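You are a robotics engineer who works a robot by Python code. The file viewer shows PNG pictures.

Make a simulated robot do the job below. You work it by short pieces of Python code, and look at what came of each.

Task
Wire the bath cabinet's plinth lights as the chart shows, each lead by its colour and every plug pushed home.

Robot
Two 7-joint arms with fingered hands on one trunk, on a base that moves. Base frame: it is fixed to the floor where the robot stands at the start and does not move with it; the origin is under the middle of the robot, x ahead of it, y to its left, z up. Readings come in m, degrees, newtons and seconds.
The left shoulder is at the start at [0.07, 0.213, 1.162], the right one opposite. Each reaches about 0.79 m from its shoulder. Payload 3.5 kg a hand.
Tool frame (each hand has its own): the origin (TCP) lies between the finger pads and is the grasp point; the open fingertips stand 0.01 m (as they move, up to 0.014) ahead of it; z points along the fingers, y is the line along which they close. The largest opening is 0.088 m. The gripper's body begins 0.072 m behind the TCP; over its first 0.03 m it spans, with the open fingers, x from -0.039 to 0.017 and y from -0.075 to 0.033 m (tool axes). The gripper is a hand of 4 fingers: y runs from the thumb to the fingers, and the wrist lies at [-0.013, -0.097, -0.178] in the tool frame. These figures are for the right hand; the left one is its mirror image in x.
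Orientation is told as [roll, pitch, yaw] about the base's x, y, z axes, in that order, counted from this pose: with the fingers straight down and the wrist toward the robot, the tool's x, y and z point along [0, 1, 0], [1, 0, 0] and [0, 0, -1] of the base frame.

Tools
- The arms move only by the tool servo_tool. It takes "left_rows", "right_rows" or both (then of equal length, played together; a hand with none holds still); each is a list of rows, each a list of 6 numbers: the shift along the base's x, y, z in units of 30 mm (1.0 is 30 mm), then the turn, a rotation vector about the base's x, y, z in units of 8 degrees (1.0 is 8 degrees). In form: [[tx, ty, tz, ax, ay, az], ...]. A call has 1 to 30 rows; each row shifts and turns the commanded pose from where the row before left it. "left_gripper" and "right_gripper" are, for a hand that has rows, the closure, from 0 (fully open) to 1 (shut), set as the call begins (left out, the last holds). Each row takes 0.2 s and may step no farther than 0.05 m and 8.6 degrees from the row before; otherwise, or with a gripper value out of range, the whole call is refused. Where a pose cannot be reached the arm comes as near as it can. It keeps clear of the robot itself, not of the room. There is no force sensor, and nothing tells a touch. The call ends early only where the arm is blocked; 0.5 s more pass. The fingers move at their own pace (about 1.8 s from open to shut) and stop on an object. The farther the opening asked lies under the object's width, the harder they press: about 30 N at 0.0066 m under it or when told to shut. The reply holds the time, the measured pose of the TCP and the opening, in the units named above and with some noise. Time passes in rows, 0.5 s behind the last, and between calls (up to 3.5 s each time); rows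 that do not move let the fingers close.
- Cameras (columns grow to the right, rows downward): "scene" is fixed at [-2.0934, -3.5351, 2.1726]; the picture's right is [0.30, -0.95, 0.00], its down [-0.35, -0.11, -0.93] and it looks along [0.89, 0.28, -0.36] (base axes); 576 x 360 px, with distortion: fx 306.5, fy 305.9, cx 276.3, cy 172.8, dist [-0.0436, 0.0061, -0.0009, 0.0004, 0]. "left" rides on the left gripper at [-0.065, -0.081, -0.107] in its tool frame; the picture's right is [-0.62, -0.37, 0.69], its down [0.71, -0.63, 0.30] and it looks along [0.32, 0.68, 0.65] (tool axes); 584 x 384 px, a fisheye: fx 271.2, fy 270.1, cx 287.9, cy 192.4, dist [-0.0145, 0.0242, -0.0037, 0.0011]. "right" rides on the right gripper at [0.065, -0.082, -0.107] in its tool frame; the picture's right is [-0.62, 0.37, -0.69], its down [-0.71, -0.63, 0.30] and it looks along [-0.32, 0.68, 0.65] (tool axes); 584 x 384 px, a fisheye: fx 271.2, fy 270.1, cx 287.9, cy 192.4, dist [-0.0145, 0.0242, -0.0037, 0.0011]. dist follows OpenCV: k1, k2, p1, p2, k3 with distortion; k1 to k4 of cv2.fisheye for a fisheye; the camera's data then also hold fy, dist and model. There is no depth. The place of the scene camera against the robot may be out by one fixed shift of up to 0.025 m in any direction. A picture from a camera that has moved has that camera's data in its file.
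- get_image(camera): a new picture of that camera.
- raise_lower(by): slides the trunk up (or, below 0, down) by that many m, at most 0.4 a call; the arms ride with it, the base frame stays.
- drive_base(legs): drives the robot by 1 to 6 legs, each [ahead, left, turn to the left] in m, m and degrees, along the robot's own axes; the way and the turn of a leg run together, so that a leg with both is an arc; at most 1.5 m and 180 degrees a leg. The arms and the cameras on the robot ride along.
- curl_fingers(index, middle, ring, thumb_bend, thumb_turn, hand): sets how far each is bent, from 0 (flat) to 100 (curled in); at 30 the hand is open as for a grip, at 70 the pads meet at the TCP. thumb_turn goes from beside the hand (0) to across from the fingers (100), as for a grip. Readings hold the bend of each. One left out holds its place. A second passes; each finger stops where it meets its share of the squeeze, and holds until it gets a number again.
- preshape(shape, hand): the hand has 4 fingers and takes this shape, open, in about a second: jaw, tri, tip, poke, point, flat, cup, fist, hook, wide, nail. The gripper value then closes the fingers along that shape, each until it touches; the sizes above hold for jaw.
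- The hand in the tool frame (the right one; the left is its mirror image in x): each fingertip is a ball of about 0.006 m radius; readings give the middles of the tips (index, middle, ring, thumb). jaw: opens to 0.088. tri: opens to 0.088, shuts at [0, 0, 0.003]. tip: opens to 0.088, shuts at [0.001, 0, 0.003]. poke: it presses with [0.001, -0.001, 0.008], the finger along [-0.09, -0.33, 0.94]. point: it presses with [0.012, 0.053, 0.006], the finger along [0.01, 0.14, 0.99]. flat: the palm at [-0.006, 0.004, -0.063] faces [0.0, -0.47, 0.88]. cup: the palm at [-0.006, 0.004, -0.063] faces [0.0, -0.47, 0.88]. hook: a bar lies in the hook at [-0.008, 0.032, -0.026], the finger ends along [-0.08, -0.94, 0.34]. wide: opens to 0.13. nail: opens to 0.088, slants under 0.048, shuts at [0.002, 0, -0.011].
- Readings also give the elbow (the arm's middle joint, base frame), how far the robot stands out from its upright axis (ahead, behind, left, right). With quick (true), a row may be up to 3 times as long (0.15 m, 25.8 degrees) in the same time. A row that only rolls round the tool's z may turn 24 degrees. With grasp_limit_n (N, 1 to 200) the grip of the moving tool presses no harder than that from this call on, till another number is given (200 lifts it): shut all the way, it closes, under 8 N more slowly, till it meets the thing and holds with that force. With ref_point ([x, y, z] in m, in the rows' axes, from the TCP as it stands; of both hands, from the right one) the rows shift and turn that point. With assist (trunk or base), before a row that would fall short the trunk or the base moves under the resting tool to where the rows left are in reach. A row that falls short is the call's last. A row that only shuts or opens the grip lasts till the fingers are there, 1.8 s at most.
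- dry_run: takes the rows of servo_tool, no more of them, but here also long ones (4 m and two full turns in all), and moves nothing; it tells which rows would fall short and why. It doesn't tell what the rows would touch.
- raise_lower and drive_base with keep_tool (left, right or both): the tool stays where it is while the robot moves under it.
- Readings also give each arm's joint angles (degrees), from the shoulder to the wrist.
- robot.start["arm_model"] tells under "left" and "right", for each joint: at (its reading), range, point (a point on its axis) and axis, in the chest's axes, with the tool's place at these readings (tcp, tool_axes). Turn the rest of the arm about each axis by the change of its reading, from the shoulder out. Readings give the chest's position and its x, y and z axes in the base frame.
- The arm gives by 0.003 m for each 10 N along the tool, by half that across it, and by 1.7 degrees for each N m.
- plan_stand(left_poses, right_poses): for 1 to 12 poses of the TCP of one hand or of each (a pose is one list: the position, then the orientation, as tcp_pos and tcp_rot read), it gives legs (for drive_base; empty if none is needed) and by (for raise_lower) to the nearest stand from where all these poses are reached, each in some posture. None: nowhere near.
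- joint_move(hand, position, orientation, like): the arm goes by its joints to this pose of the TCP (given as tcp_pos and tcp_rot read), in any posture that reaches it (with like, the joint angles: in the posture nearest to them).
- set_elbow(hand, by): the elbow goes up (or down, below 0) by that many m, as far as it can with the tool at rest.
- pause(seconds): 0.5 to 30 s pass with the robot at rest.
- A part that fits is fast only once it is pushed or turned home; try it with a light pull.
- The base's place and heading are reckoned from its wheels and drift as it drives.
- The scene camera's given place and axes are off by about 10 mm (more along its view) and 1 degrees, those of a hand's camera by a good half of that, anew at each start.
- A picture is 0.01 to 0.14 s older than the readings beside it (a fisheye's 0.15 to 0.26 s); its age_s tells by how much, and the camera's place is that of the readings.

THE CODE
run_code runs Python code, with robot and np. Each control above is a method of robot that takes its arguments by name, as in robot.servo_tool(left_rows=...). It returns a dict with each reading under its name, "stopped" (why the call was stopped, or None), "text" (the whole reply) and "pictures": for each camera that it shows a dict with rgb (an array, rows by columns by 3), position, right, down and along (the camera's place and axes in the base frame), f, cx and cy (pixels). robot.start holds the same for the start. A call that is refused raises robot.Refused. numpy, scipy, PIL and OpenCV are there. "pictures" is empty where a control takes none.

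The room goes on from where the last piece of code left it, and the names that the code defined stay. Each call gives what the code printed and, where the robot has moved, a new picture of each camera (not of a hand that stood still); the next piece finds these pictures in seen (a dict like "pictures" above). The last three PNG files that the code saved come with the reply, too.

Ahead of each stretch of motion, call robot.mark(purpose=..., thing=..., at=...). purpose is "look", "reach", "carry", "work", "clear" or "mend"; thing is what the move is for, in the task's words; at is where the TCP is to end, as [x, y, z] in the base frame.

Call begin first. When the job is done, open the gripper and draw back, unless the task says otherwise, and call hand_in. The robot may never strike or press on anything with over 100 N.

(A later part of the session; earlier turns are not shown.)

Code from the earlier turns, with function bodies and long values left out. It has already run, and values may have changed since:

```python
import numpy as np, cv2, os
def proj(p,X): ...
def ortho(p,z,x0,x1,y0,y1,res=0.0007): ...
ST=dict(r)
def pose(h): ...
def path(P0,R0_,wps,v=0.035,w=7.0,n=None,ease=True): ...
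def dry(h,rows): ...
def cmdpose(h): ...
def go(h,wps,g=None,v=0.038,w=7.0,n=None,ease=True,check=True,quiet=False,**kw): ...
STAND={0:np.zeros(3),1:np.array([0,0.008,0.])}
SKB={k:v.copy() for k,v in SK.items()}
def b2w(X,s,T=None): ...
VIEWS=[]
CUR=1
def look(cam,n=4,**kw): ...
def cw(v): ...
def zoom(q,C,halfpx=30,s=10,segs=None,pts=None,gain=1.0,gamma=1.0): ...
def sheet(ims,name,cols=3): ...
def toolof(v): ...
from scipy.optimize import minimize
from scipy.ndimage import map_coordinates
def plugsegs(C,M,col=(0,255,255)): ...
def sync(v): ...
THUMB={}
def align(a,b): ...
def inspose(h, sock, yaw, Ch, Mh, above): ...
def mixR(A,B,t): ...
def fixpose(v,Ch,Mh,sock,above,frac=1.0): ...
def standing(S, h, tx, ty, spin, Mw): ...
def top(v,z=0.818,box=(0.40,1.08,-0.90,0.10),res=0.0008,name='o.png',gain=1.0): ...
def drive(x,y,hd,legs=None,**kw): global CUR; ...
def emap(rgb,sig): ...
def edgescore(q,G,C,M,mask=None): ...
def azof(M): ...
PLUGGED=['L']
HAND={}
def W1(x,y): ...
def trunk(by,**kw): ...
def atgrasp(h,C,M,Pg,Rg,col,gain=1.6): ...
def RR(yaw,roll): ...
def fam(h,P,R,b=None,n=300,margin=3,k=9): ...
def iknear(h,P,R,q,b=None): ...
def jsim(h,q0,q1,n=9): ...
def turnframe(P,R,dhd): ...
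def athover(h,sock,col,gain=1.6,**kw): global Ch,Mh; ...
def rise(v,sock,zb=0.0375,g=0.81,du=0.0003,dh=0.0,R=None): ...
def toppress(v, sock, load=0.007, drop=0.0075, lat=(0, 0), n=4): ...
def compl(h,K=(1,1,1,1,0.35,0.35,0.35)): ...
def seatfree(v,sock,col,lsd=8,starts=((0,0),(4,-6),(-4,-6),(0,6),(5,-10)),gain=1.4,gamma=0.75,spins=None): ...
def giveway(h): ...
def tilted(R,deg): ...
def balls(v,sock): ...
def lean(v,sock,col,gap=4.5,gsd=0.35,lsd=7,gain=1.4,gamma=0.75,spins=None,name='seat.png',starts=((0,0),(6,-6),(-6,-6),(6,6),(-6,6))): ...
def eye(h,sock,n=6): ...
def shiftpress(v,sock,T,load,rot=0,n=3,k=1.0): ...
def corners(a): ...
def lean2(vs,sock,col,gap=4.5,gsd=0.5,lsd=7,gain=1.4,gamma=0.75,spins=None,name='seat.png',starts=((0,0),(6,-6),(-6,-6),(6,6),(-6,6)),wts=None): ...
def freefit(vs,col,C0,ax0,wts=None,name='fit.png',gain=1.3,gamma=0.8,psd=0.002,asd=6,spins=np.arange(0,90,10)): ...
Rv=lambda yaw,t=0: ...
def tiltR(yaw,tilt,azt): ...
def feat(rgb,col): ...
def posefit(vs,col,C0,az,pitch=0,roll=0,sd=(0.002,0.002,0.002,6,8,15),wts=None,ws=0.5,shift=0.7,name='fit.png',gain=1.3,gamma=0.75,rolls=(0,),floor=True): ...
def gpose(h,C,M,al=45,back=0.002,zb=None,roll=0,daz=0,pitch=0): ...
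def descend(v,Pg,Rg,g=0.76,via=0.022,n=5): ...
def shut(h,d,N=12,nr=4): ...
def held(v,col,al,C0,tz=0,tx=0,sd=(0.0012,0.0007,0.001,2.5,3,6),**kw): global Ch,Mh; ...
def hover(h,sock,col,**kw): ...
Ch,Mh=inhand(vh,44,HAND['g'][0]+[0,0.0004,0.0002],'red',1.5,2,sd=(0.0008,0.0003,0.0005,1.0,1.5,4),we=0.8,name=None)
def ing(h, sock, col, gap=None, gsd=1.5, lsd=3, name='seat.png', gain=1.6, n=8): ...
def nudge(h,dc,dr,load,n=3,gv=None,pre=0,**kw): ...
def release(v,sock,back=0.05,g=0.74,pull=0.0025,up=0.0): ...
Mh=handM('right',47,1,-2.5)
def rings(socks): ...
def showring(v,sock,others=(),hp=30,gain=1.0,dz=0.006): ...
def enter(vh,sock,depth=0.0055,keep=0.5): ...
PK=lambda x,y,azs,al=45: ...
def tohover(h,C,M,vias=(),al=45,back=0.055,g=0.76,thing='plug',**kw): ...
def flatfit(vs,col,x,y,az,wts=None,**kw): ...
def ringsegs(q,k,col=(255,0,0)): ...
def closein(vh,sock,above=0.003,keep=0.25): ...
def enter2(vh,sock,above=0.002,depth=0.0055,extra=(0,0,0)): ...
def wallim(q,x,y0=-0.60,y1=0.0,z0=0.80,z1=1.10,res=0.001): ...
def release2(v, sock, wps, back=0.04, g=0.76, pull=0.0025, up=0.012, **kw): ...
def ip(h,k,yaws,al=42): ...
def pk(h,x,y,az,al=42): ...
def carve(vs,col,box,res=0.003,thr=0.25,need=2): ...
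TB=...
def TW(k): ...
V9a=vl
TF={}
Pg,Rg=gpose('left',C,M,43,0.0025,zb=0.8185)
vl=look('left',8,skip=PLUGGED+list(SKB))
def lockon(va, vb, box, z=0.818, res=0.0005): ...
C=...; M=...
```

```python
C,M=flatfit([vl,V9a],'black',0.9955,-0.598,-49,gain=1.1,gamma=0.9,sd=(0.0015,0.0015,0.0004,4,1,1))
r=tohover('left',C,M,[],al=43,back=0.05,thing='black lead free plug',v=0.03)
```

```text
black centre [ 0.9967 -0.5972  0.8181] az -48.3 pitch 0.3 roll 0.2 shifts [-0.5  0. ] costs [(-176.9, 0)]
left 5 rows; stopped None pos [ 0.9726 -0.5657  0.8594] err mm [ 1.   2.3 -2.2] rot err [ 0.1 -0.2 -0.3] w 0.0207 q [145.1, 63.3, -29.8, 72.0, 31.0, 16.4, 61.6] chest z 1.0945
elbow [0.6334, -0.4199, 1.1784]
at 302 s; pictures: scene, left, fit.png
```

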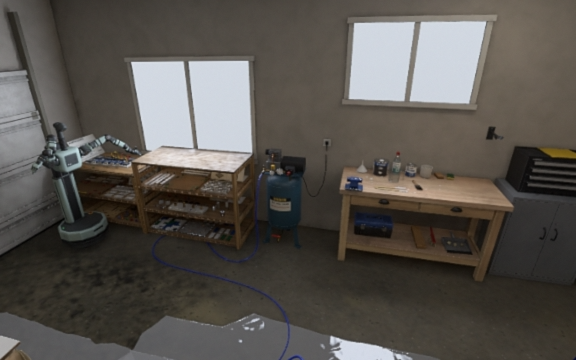

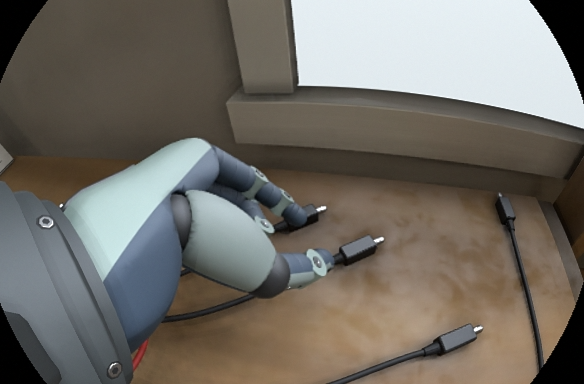

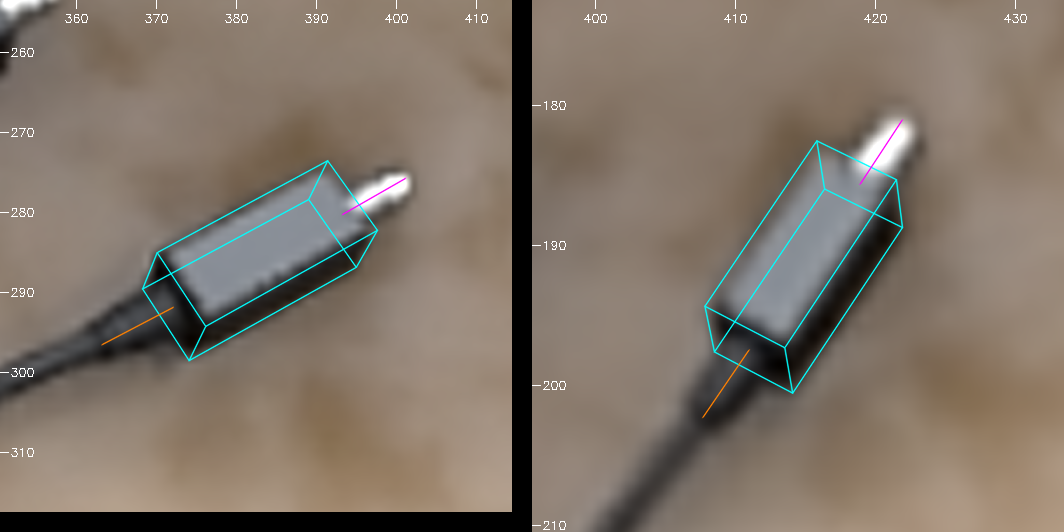

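```python
v=look('left',6,skip=list(SKB)); C,M=flatfit([v,vl],'black',C[0],C[1],azof(M),gain=1.1,gamma=0.9,sd=(0.0015,0.0015,0.0005,4,1.5,3))
```

```text
left 0 []
black centre [ 0.9977 -0.5976  0.8183] az -46.9 pitch 0.7 roll -4.0 shifts [-0.6  0.9] costs [(-164.1, -4)]
at 302 s; pictures: fit.png
```

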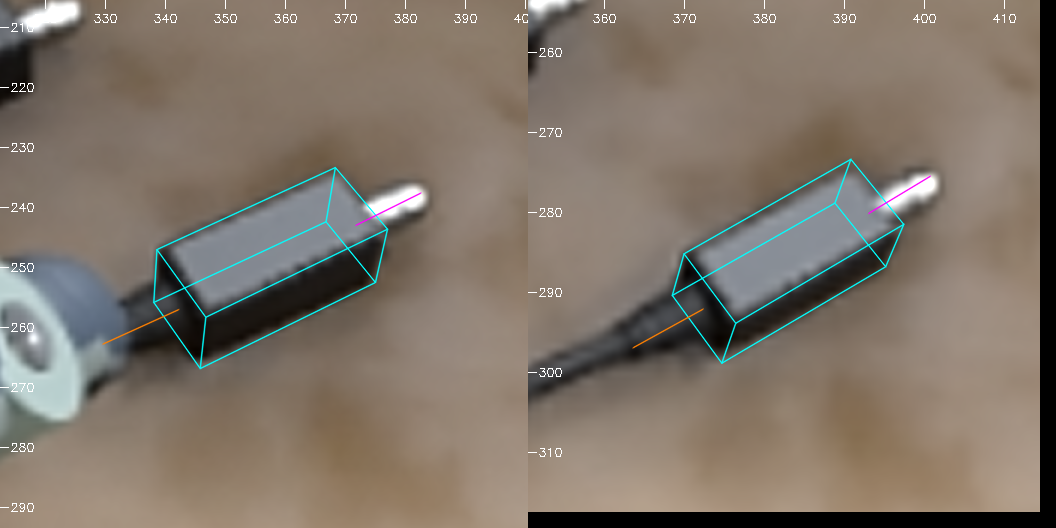

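```python
Pg,Rg=gpose('left',C,M,43,0.0025,zb=0.8185); r=descend(v,Pg,Rg,g=0.76)
```

```text
left 5 rows; stopped None pos [ 0.9946 -0.5911  0.8204] err mm [-0.2  2.5  0. ] rot err [-0.1  0.4  0. ] w 0.0211 q [114.2, 65.1, -5.2, 52.7, 30.5, 8.6, 63.0] chest z 1.0946
at 303 s; pictures: scene, left
```

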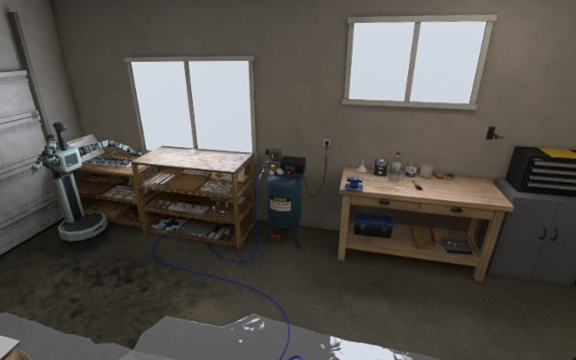

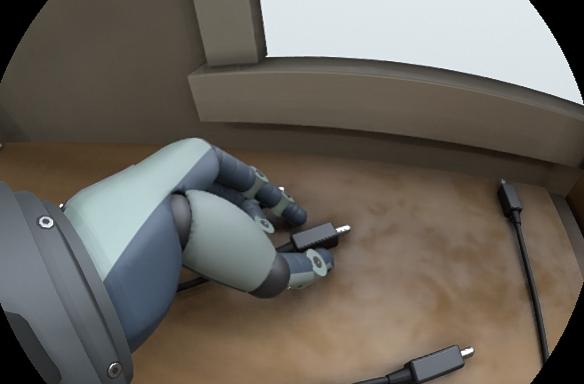

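```python
dfix=atgrasp('left',C,M,Pg,Rg,'black',gain=1.1)
```

```text
left 0 []
hand is off by (readings) mm [0.5 1.9 1. ] | plug seen along/across/az [-0.7 -3.1 -2.2] -> fix [-2.7 -1.6 -1. ]
at 303 s; pictures: t.png
```

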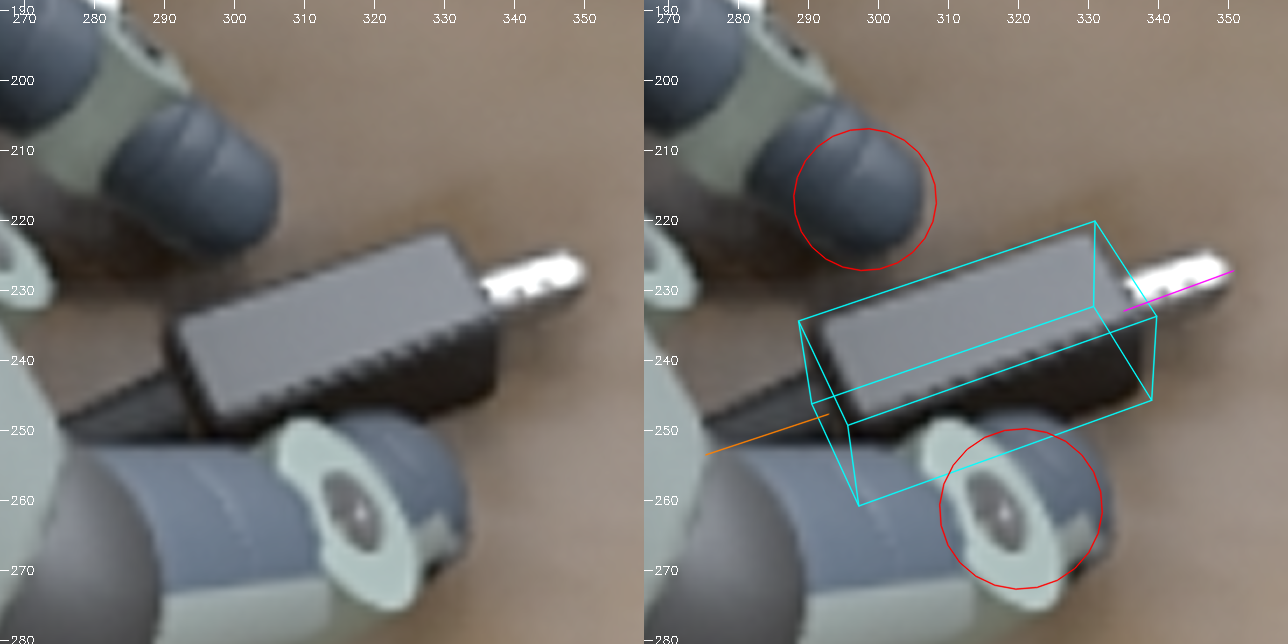

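```python
r=shut('left',dfix*0.8,nr=4)
```

```text
left 4 rows; stopped None pos [ 0.9939 -0.5925  0.8218] err [1.3 2.3 2.2] w 0.0046 q [114.1, 64.9, -5.0, 52.9, 30.6, 8.7, 63.2] chest z 1.0948
at 304 s; pictures: scene, left
```

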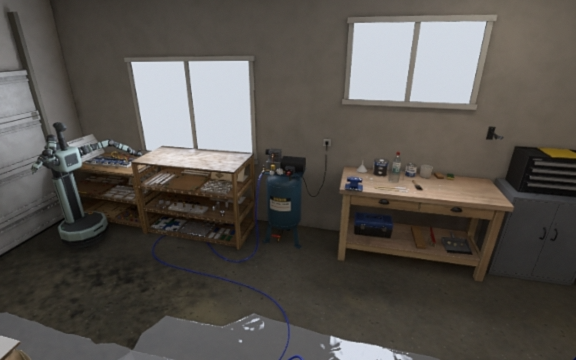

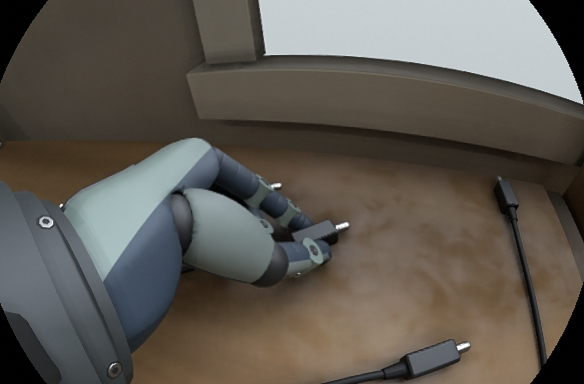

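```python
v=look('left',6,skip=list(SKB)); held(v,'black',43,Rg.T@(C-Pg),0,0,gain=1.1); print(Ch,HAND['ang'])
```

```text
left 0 []
in hand: d(mm) [ 0.7 -0.4 -1.8] alpha,tz,tx [46.2 -3.6 -5.4] tip [-0.017  -0.0024  0.0229]
pinch on the plug: along -3.3, side 0.6, up 1.9 mm
[-0.0014 -0.001   0.0067] [46.1622 -3.5948 -5.3823]
at 305 s; pictures: fit.png
```

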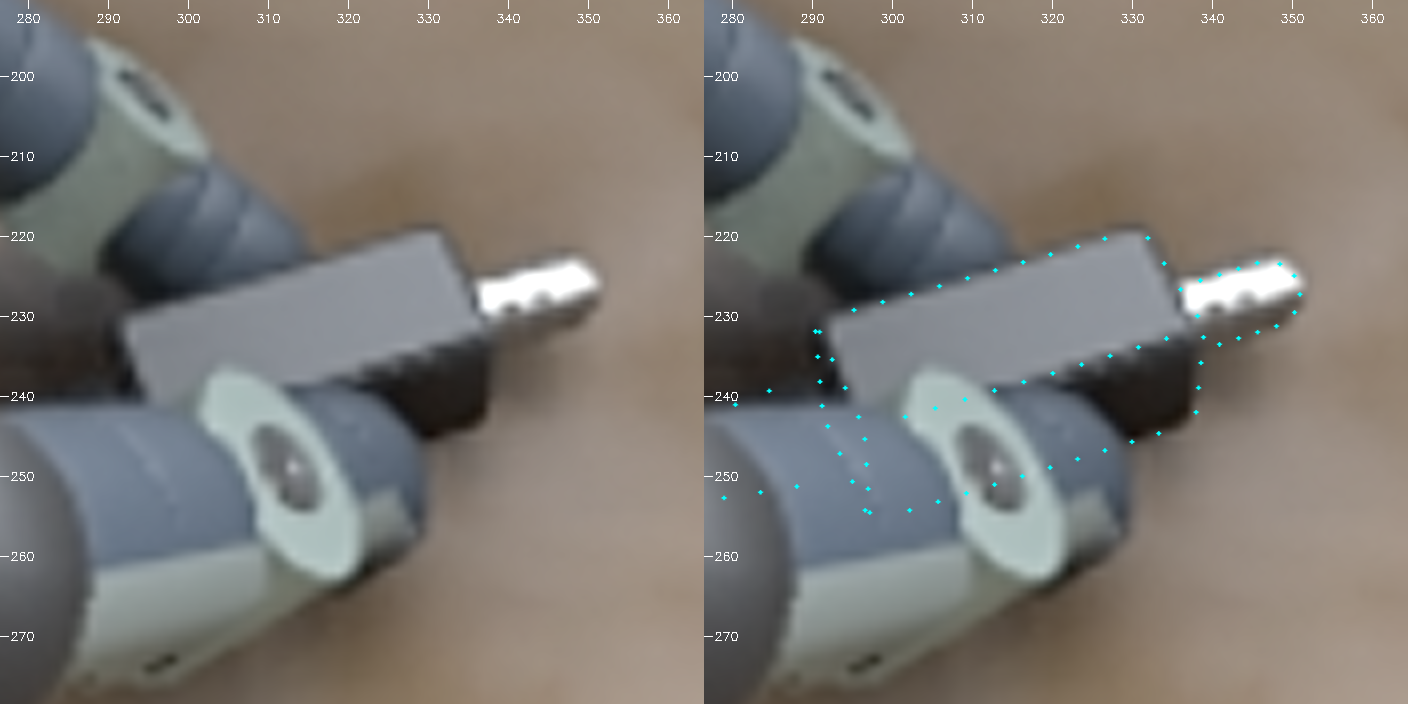

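```python
Ph,Rh=inspose('left','A',-48,Ch,Mh,0.009); P0,R0_=cmdpose('left')
robot.mark(purpose='carry',thing='black lead plug to LAMP A IN',at=list(map(float,Ph)))
r=go('left',[(P0+[-0.004,0.004,0.025],R0_),(np.array([0.945,-0.565,0.885]),mixR(R0_,Rh,0.12))],v=0.025,w=6)
r=trunk(0.17)
P0,R0_=cmdpose('left')
wps=[(np.array([0.84,-0.54,1.06]),mixR(R0_,Rh,0.45)),(np.array([0.72,-0.51,1.02]),mixR(R0_,Rh,0.92)),(Ph+[0,0,0.06],Rh),(Ph,Rh)]
rows=path(P0,R0_,wps,0.026,6.5); print(len(rows),Ph,dry('left',rows))
```

```text
left 6 rows; stopped None pos [ 0.9462 -0.5636  0.884 ] err mm [ 1.2  1.4 -1. ] rot err [-0.1  0.2  0.4] w 0.0045 q [151.2, 57.0, -35.1, 80.7, 34.6, 17.1, 54.1] chest z 1.0949
stopped None
left_tcp_pos [0.9463, -0.5641, 1.054]
right_tcp_pos [-0.3756, -0.6364, 1.3199]
chest position [0.1475, -0.2742, 1.2653]
22 [ 0.6929 -0.5038  0.8956] every row is in reach
at 309 s; pictures: scene, right, left
```

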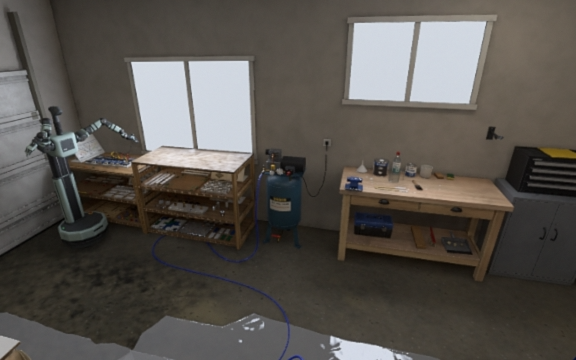

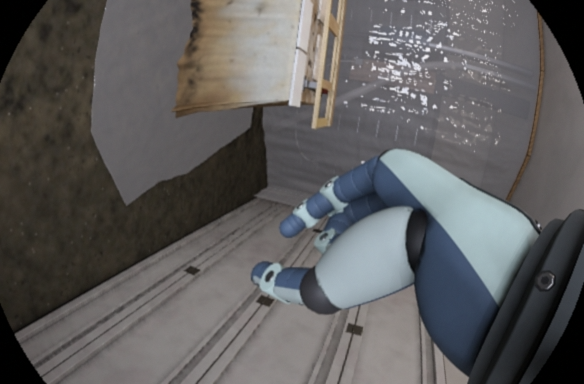

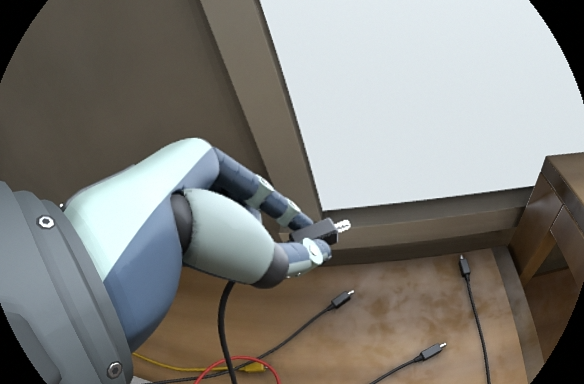

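```python
r=go('left',[(np.array([0.84,-0.54,1.055]),mixR(R0_,Rh,0.45)),(np.array([0.735,-0.512,1.02]),mixR(R0_,Rh,0.9)),(Ph+[0.004,0.002,0.075],Rh)],v=0.026,w=6.5)
```

```text
left 19 rows; stopped None pos [ 0.6968 -0.5028  0.9708] err mm [-0.1 -1.   0.2] rot err [-0.1 -0.   0.1] w 0.0045 q [113.2, 20.0, -19.5, 130.5, 51.4, 41.2, 31.4] chest z 1.2669
at 314 s; pictures: scene, left
```

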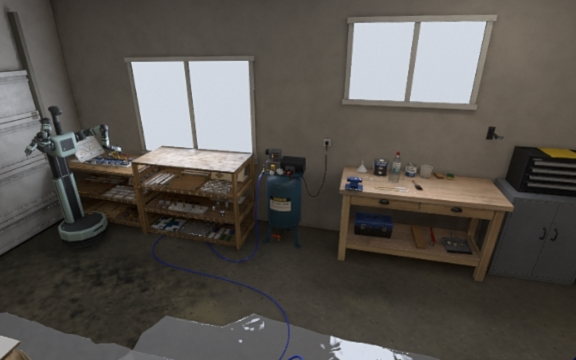

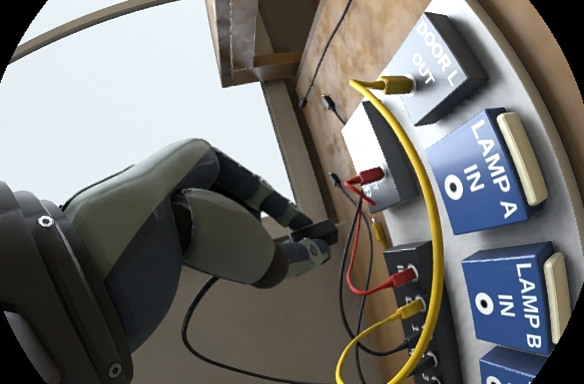

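```python
vh=hover('left','A','black'); showring(vh,'A',others=('B',),hp=100,gain=1.0,dz=0.04)
```

```text
left 2 ['B', 'A']
('left', [-4.2, 4.0, 0.8], [-0.23, -0.24, 0.18]) ('right', [1.2, -0.1, 3.5], [0.67, -0.56, -0.22]) sd [[0.2, 0.3, 0.3], [0.2, 0.2, 0.2]]
stand 10 [ 1.71 36.77  3.52] z 0.8581
  left 10 2 rms 0.02 max 0.02 [-0.  -0.   0.7] [ 0.02 -0.02 -0.  ]
in hand: d(mm) [ 0.   0.4 -0.1] alpha,tz,tx [43.1 -5.5 -7.7] tip [-0.0177 -0.0027  0.0221]
pinch on the plug: along -3.2, side -0.0, up 2.2 mm
tip - socket (mm) [ 2.6  2.9 84.6] axis [-0.064 -0.011 -0.998]
uhz: index [  8.8  -4.  109.2] thumb [-10.6  -2.9 108.8] mid [ -0.9  -3.5 109. ] | tool [-1.   8.   4.8] [ -1.3 -11.4   3.4] | hand-cmd xyz [-0.9 -3.1  0.5]
at 314 s; pictures: fit.png, t.png
```

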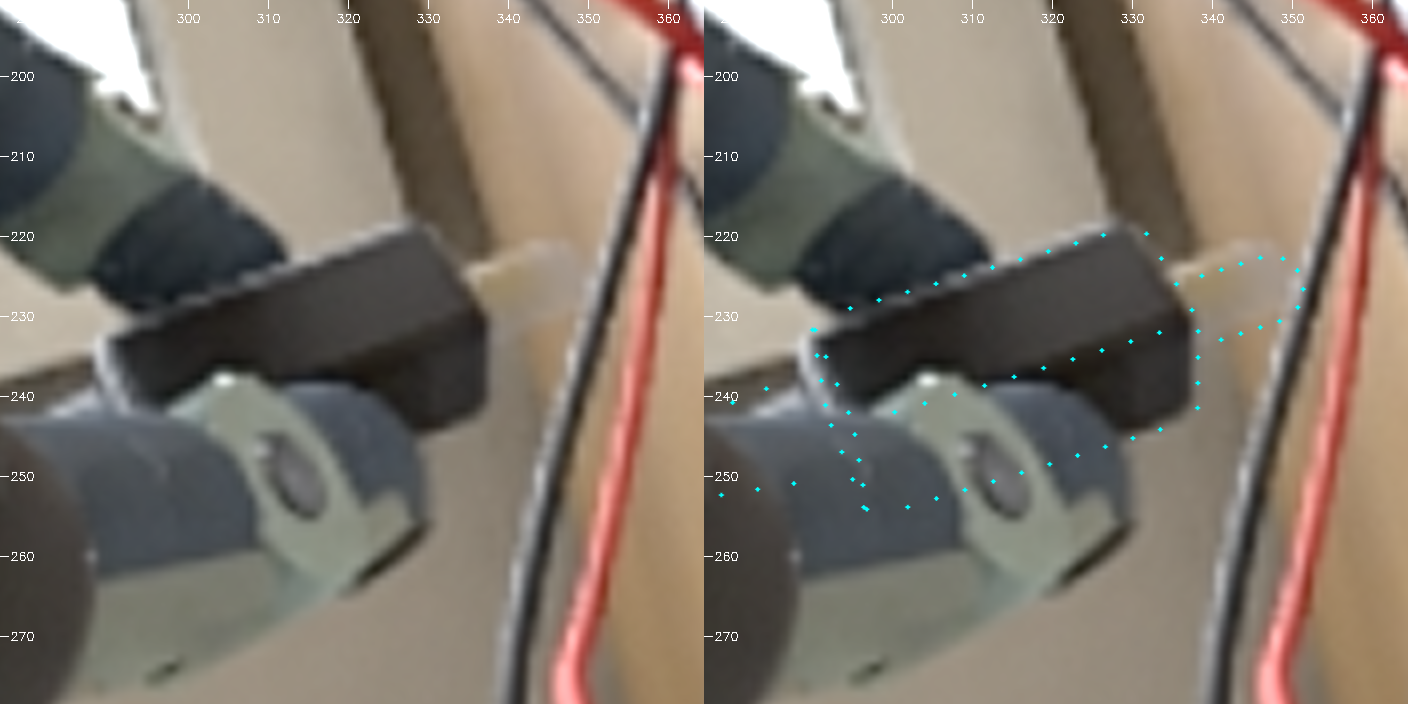

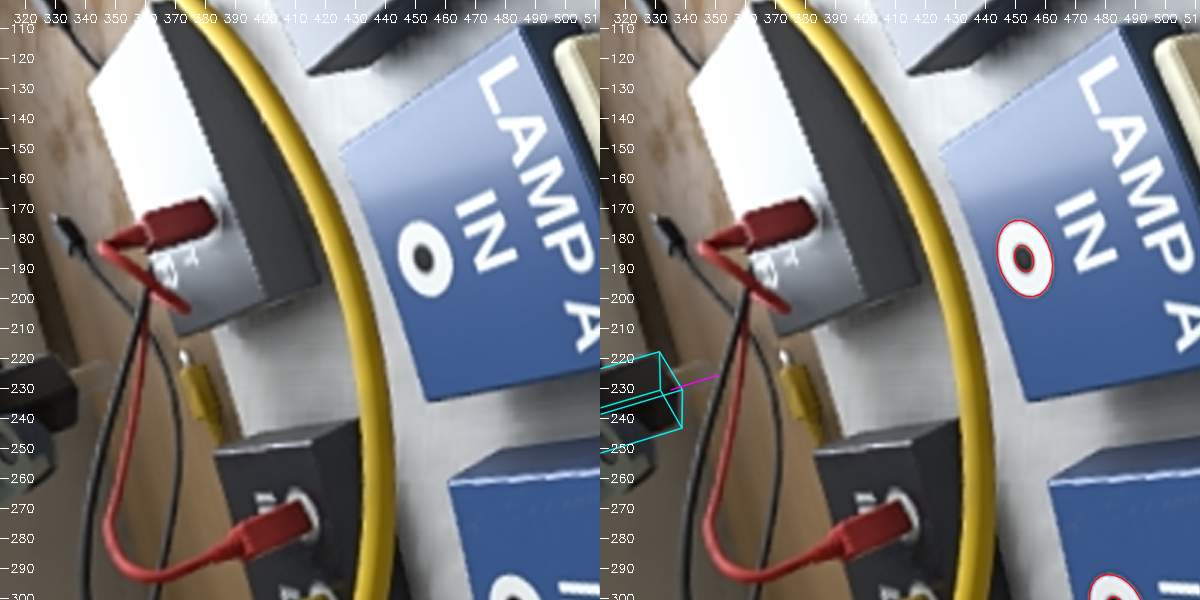

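```python
sync(vh); P1,R1_=fixpose(vh,Ch,Mh,'A',0.008)
r=go('left',[(P1,R1_)],v=0.02,n=6)
```

```text
left 6 rows; stopped None pos [ 0.692  -0.5042  0.8947] err mm [0.4 3.9 0.4] rot err [0.2 0.4 0.1] w 0.0045 q [91.7, 16.4, -10.6, 117.4, 59.9, 36.6, 45.0] chest z 1.2669
at 316 s; pictures: scene, left
```

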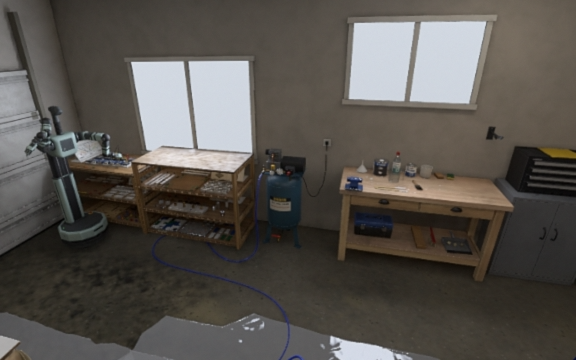

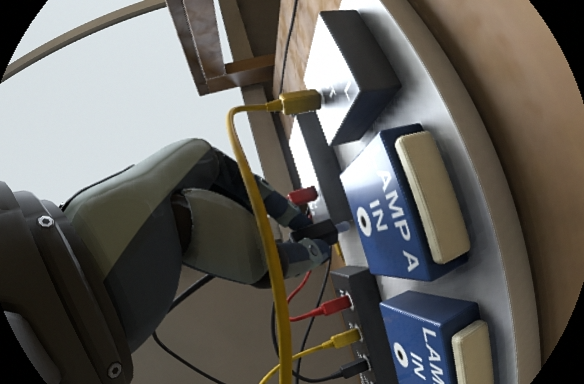

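```python
vh=hover('left','A','black'); showring(vh,'A',hp=50,gain=1.0)
```

```text
left 2 ['B', 'A']
('left', [-4.2, 4.0, 0.8], [-0.23, -0.24, 0.18]) ('right', [1.2, -0.1, 3.5], [0.67, -0.56, -0.22]) sd [[0.2, 0.3, 0.3], [0.2, 0.2, 0.2]]
stand 10 [ 2.11 38.24  3.47] z 0.8581
  left 10 2 rms 0.02 max 0.02 [-0.3 -1.3  0.1] [-0.03 -0.   -0.02]
in hand: d(mm) [-0.2  0.4  0. ] alpha,tz,tx [42.9 -3.3 -4.9] tip [-0.0177 -0.0015  0.0219]
pinch on the plug: along -3.0, side -0.2, up 2.2 mm
tip - socket (mm) [-1.1 -1.   9.1] axis [ 0.016 -0.029 -0.999]
uhz: index [ 7.3  2.5 33.7] thumb [-12.1   3.8  32.7] mid [-2.4  3.1 33.2] | tool [-1.   8.   4.8] [ -1.3 -11.4   3.4] | hand-cmd xyz [-1.4  1.3  0.9]
at 316 s; pictures: fit.png, t.png
```

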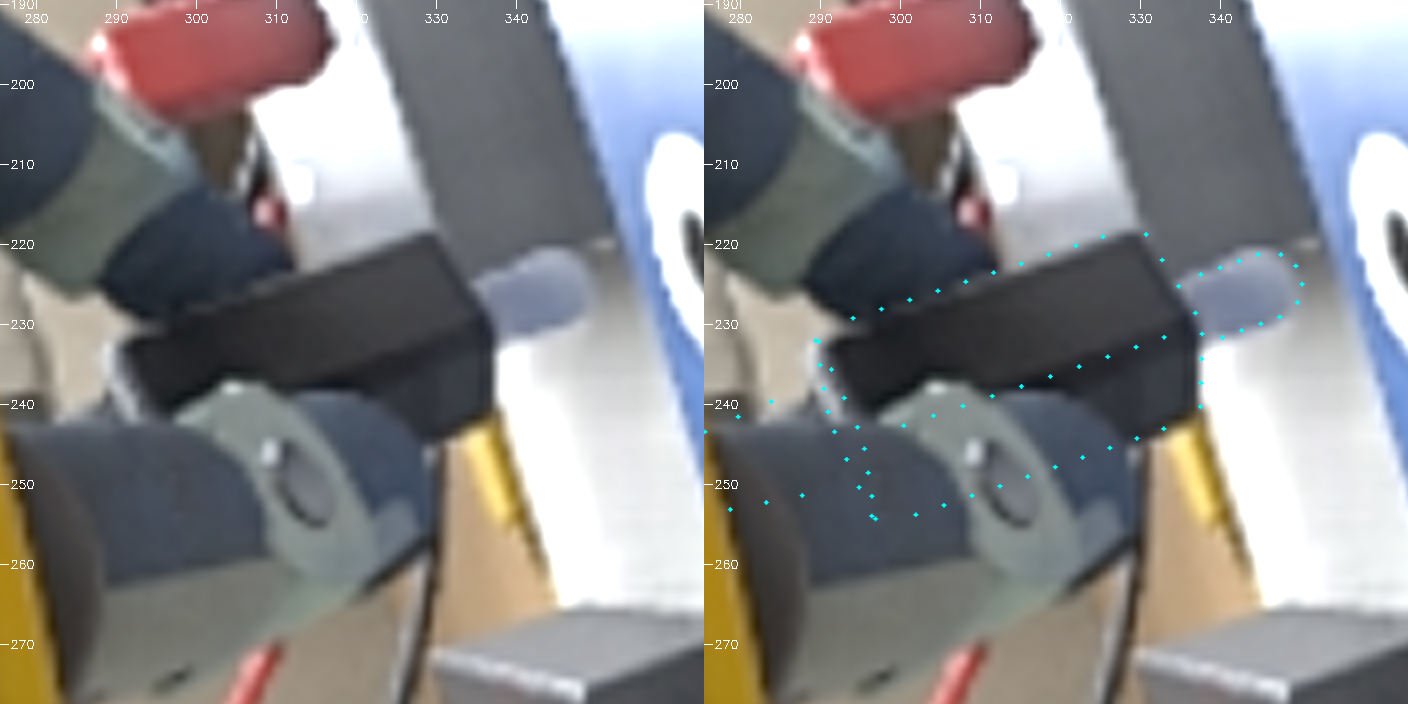

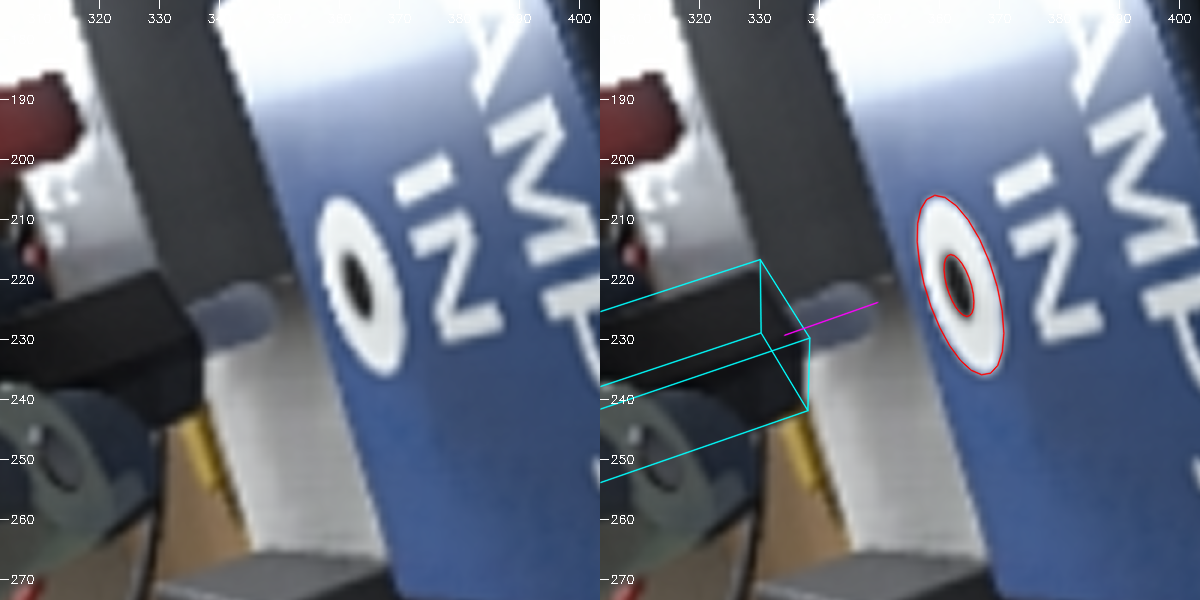

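```python
r=enter(vh,'A',keep=0.0)
```

```text
left 5 rows; stopped None pos [ 0.6929 -0.5056  0.8814] err mm [1.2 0.9 0.8] rot err [-0.3 -0.6  0.1] w 0.0033 q [89.9, 17.8, -9.4, 113.7, 58.8, 35.7, 41.0] chest z 1.2676
at 317 s; pictures: scene, left
```

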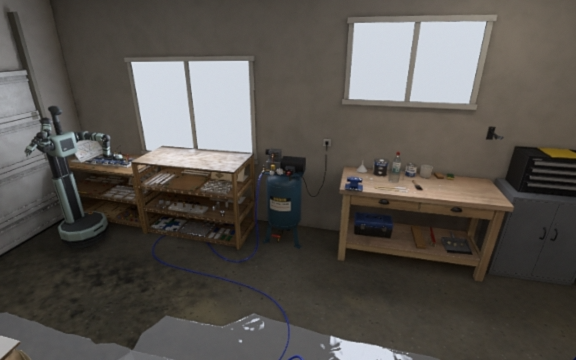

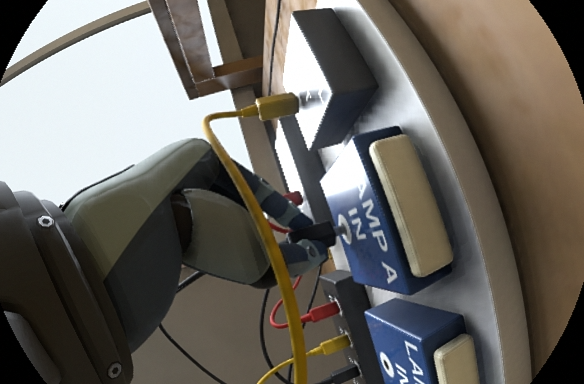

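```python
v=ing('left','A','black',gain=1.3)
```

```text
left 1 ['B']
uhz: index [10.6  0.5 19.2] thumb [-8.3  0.8 20.4] mid [ 1.1  0.7 19.8] | tool [-1.   8.   4.8] [  0.6 -10.7   2.9] | hand-cmd xyz [ 2.  -0.7  0.2]
tip - socket (mm) [ 2.4 -1.5 -5.3] axis [ 0.009 -0.005 -1.   ]
GAP 6.2 lean across (toward index) 3.7 along ray 4.5 spin 17 | hand offset across/along mm 1.9 2.1
at 318 s; pictures: seat.png
```

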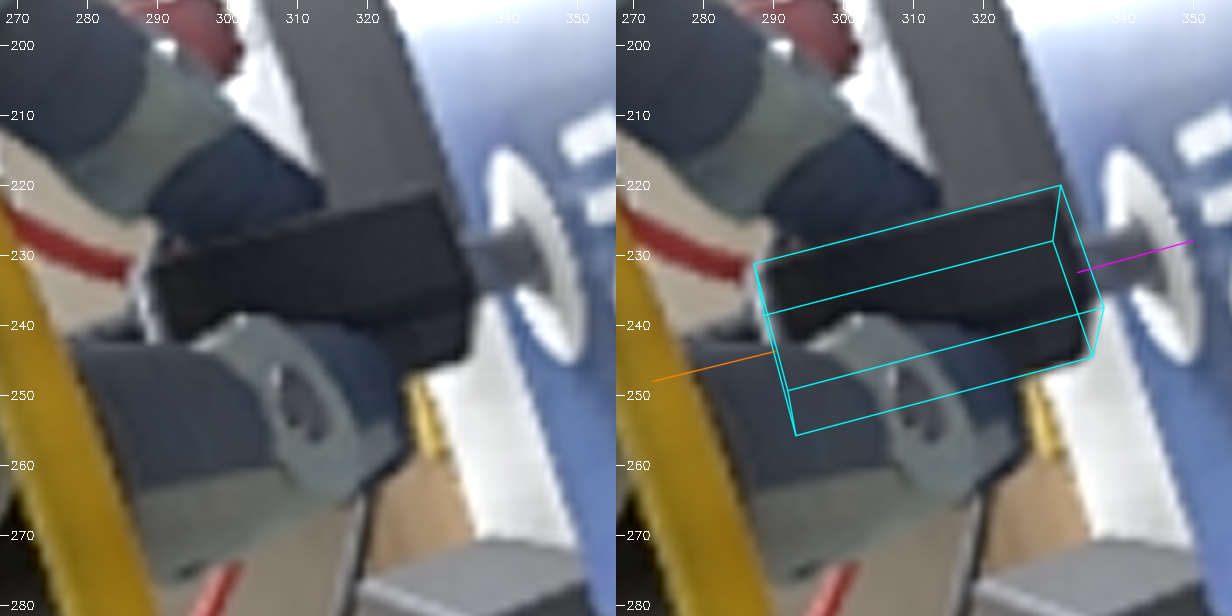

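```python
print(giveway('left'))
r=nudge('left',-2.0,-1.5,9.5,n=5,pre=1,g=1.0,grasp_limit_n=22)
```

```text
[ 0.8075 -0.1179  1.    ]
left 6 rows; stopped None pos [ 0.6895 -0.5061  0.8742] err [ 3.4 -1.9  3.1] w 0.0004 q [88.1, 17.0, -8.5, 112.9, 60.1, 35.6, 42.6] chest z 1.2677
at 319 s; pictures: scene, left
```

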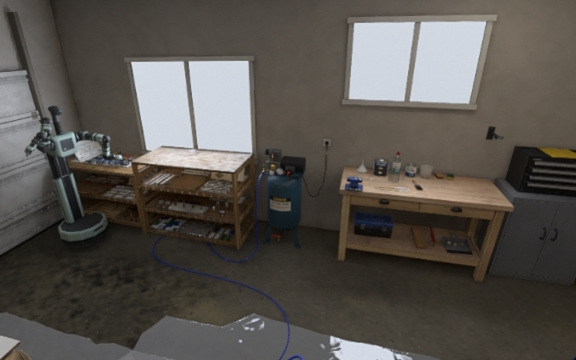

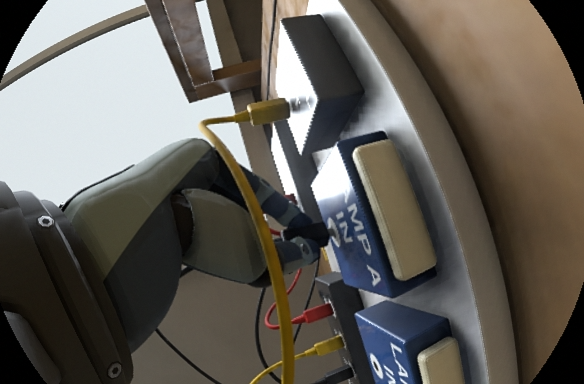

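```python
v=ing('left','A','black',gain=1.3)
```

```text
left 1 ['B']
uhz: index [ 8.9  2.8 14.3] thumb [-7.3  3.2 18.5] mid [ 0.8  3.  16.4] | tool [-0.5  9.8  5.2] [ 3.2 -6.1  1.3] | hand-cmd xyz [ 3.1 -2.3  4.5]
tip - socket (mm) [ -1.9  -0.9 -10.4] axis [ 0.016 -0.003 -1.   ]
GAP 3.5 lean across (toward index) 5.1 along ray 4.0 spin 13 | hand offset across/along mm 0.6 -2.0
at 319 s; pictures: seat.png
```

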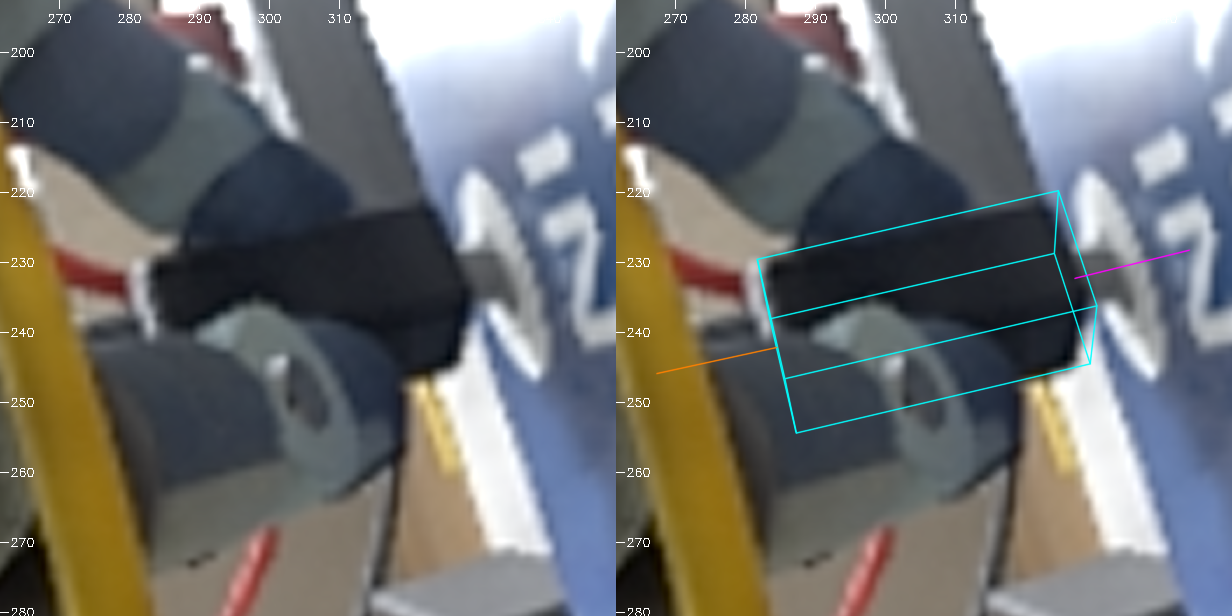

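```python
r=nudge('left',-1.8,1.8,4.0,n=3)
```

```text
left 3 rows; stopped None pos [ 0.6905 -0.5052  0.8712] err [ 4.5 -3.2  4.1] w 0.0001 q [87.2, 17.0, -8.2, 112.5, 60.4, 35.7, 43.3] chest z 1.2677
at 320 s; pictures: scene, left
```

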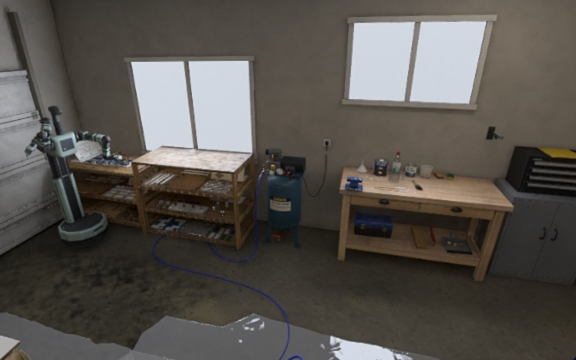

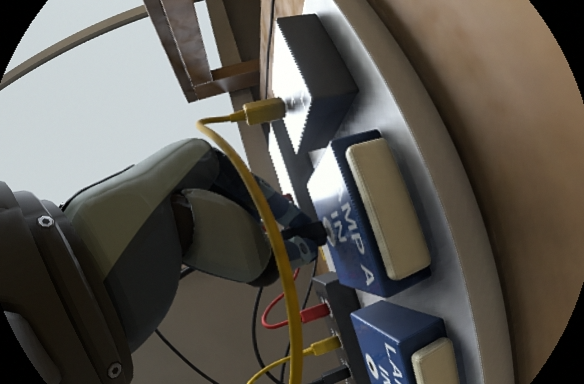

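```python
v=ing('left','A','black',gain=1.5)
```

```text
left 0 []
uhz: index [ 8.5  3.  10.9] thumb [-8.6  3.9 15.2] mid [-0.1  3.5 13.1] | tool [ 0.  11.3  4.7] [ 3.5 -5.5  0.3] | hand-cmd xyz [ 1.8 -3.3  4.3]
tip - socket (mm) [ -3.3   0.4 -14.6] axis [ 0.014 -0.005 -1.   ]
GAP 0.1 lean across (toward index) 2.9 along ray 4.2 spin -13 | hand offset across/along mm -0.8 -3.3
at 320 s; pictures: seat.png
```

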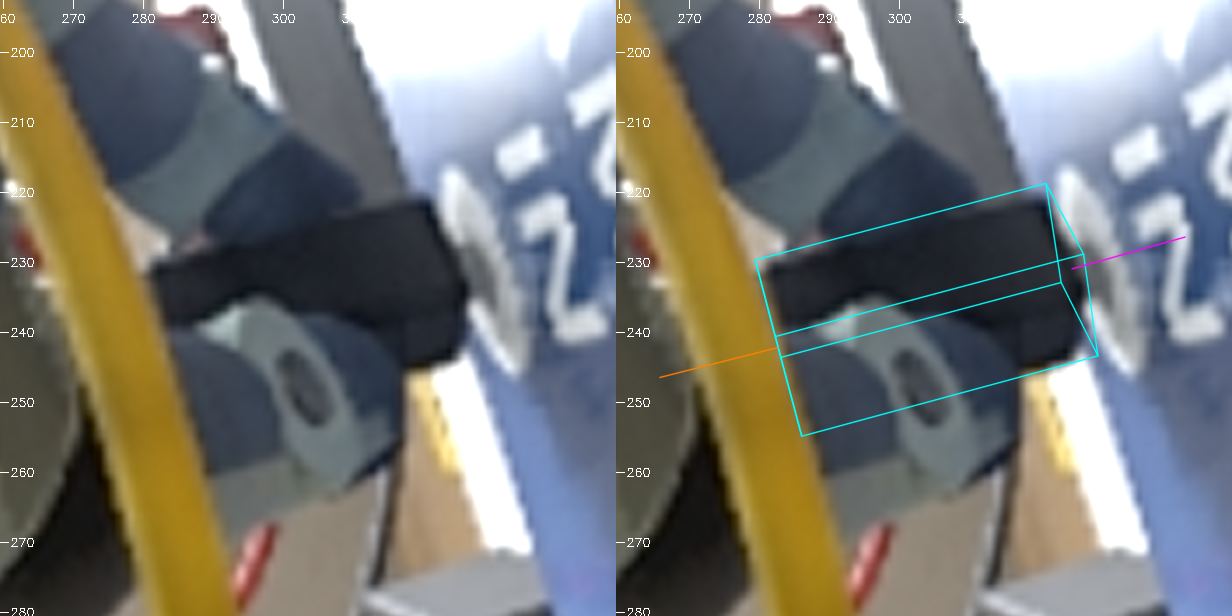

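```python
def ringshift(v,sock,span=5):
    # move the view's own pose offset so that the socket's outer ring matches
    q=cw(v); S=b2w(SKB[sock],CUR); t=np.linspace(0,2*np.pi,48,endpoint=False); D=np.stack([np.cos(t),np.sin(t),0*t],1)
    I=cv2.GaussianBlur(np.asarray(q['rgb'],np.float32).min(-1),(0,0),0.5)
    uv=proj(q,S+0.0093*D); tg=np.roll(uv,-1,0)-np.roll(uv,1,0); w=np.linalg.norm(tg,axis=1); n=np.stack([tg[:,1],-tg[:,0]],1)/w[:,None]; n*=np.sign(((uv-uv.mean(0))*n).sum(1))[:,None]
    s=lambda P: map_coordinates(I,[P[:,1],P[:,0]],order=1)
    def sc(d):
        g=s(uv+d-0.9*n)-s(uv+d+0.9*n); return (w*g/(np.abs(g)+30)).sum()/w.sum()
    d=max((np.array([i,j]) for i in np.arange(-span,span+.1,.5) for j in np.arange(-span,span+.1,.5)),key=sc)
    d=minimize(lambda d:-sc(d),d,method='Nelder-Mead',options=dict(initial_simplex=np.vstack([d,d+0.4*np.eye(2)]),xatol=0.02,fatol=1e-4)).x
    return d,sc(d)
def gapfit(v,sock,gap=3,spin=0,name='seat.png',gain=1.6,mask=True,gsd=3):
    h=v['cam']; d,s=ringshift(v,sock); q=dict(cw(v)); q['cx']+=d[0]; q['cy']+=d[1]
    Pt,Rt=toolof(v); S=b2w(SKB[sock],CUR); m=THUMB[h] if mask else None
    M0=align(Rt@Mh[:,0],[0,0,-1])@Rt@Mh; r=(S-q['position'])*[1,1,0]; r/=np.linalg.norm(r); c=np.cross([0,0,1],r); c*=np.sign(c@Rt[:,1])
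    def mk(a):
        l=a[1]*c+a[2]*r; return standing(S+[0,0,-0.003]+c*a[4]*0.0003,a[0]/1000+0.003,l[0],l[1],a[3]*5,M0)
    G=emap(q['rgb'],0.6)
    cost=lambda a:-150*edgescore(q,G,*mk(a),m)+0.5*(((a[0]-gap)/gsd)**2+(a[1]/7)**2+(a[2]/3)**2+((a[3]-spin/5)/1.2)**2+a[4]**2)
    st=sorted((np.array([g,l,0,spin/5+s_,0.]) for g in np.arange(0.5,9,0.7) for l in(-6,-3,0,3,6) for s_ in(-1,0,1)),key=cost)[:3]
    a=min((minimize(cost,a0,method='Nelder-Mead',options=dict(initial_simplex=np.vstack([a0,a0+np.diag([.5,1.5,2,.7,.7])]),xatol=0.03,fatol=0.02,maxfev=500)) for a0 in st),key=lambda s:s.fun).x
    C,M=mk(a); print('ring shift',np.round(d,1),'score %.2f | GAP %.1f lean across %.1f along %.1f spin %.0f'%(s,a[0],a[1],a[2],a[3]*5))
    if name: sheet([zoom(q,C,40,8,segs=sg,gain=gain,gamma=0.7) for sg in (None,plugsegs(C,M)+rings([sock]))],name)
    return a
for i,w in enumerate(VIEWS[-3:]): gapfit(w,'A',spin=12,name='g%d.png'%i)
```

```text
ring shift [0.2 0.8] score 0.63 | GAP 6.5 lean across 3.9 along -0.1 spin 15
ring shift [0.3 1.1] score 0.64 | GAP 3.6 lean across 6.1 along 3.4 spin 13
ring shift [3.7 0.5] score 0.59 | GAP 2.2 lean across 4.4 along 3.3 spin 13
at 320 s; pictures: g0.png, g1.png, g2.png
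```

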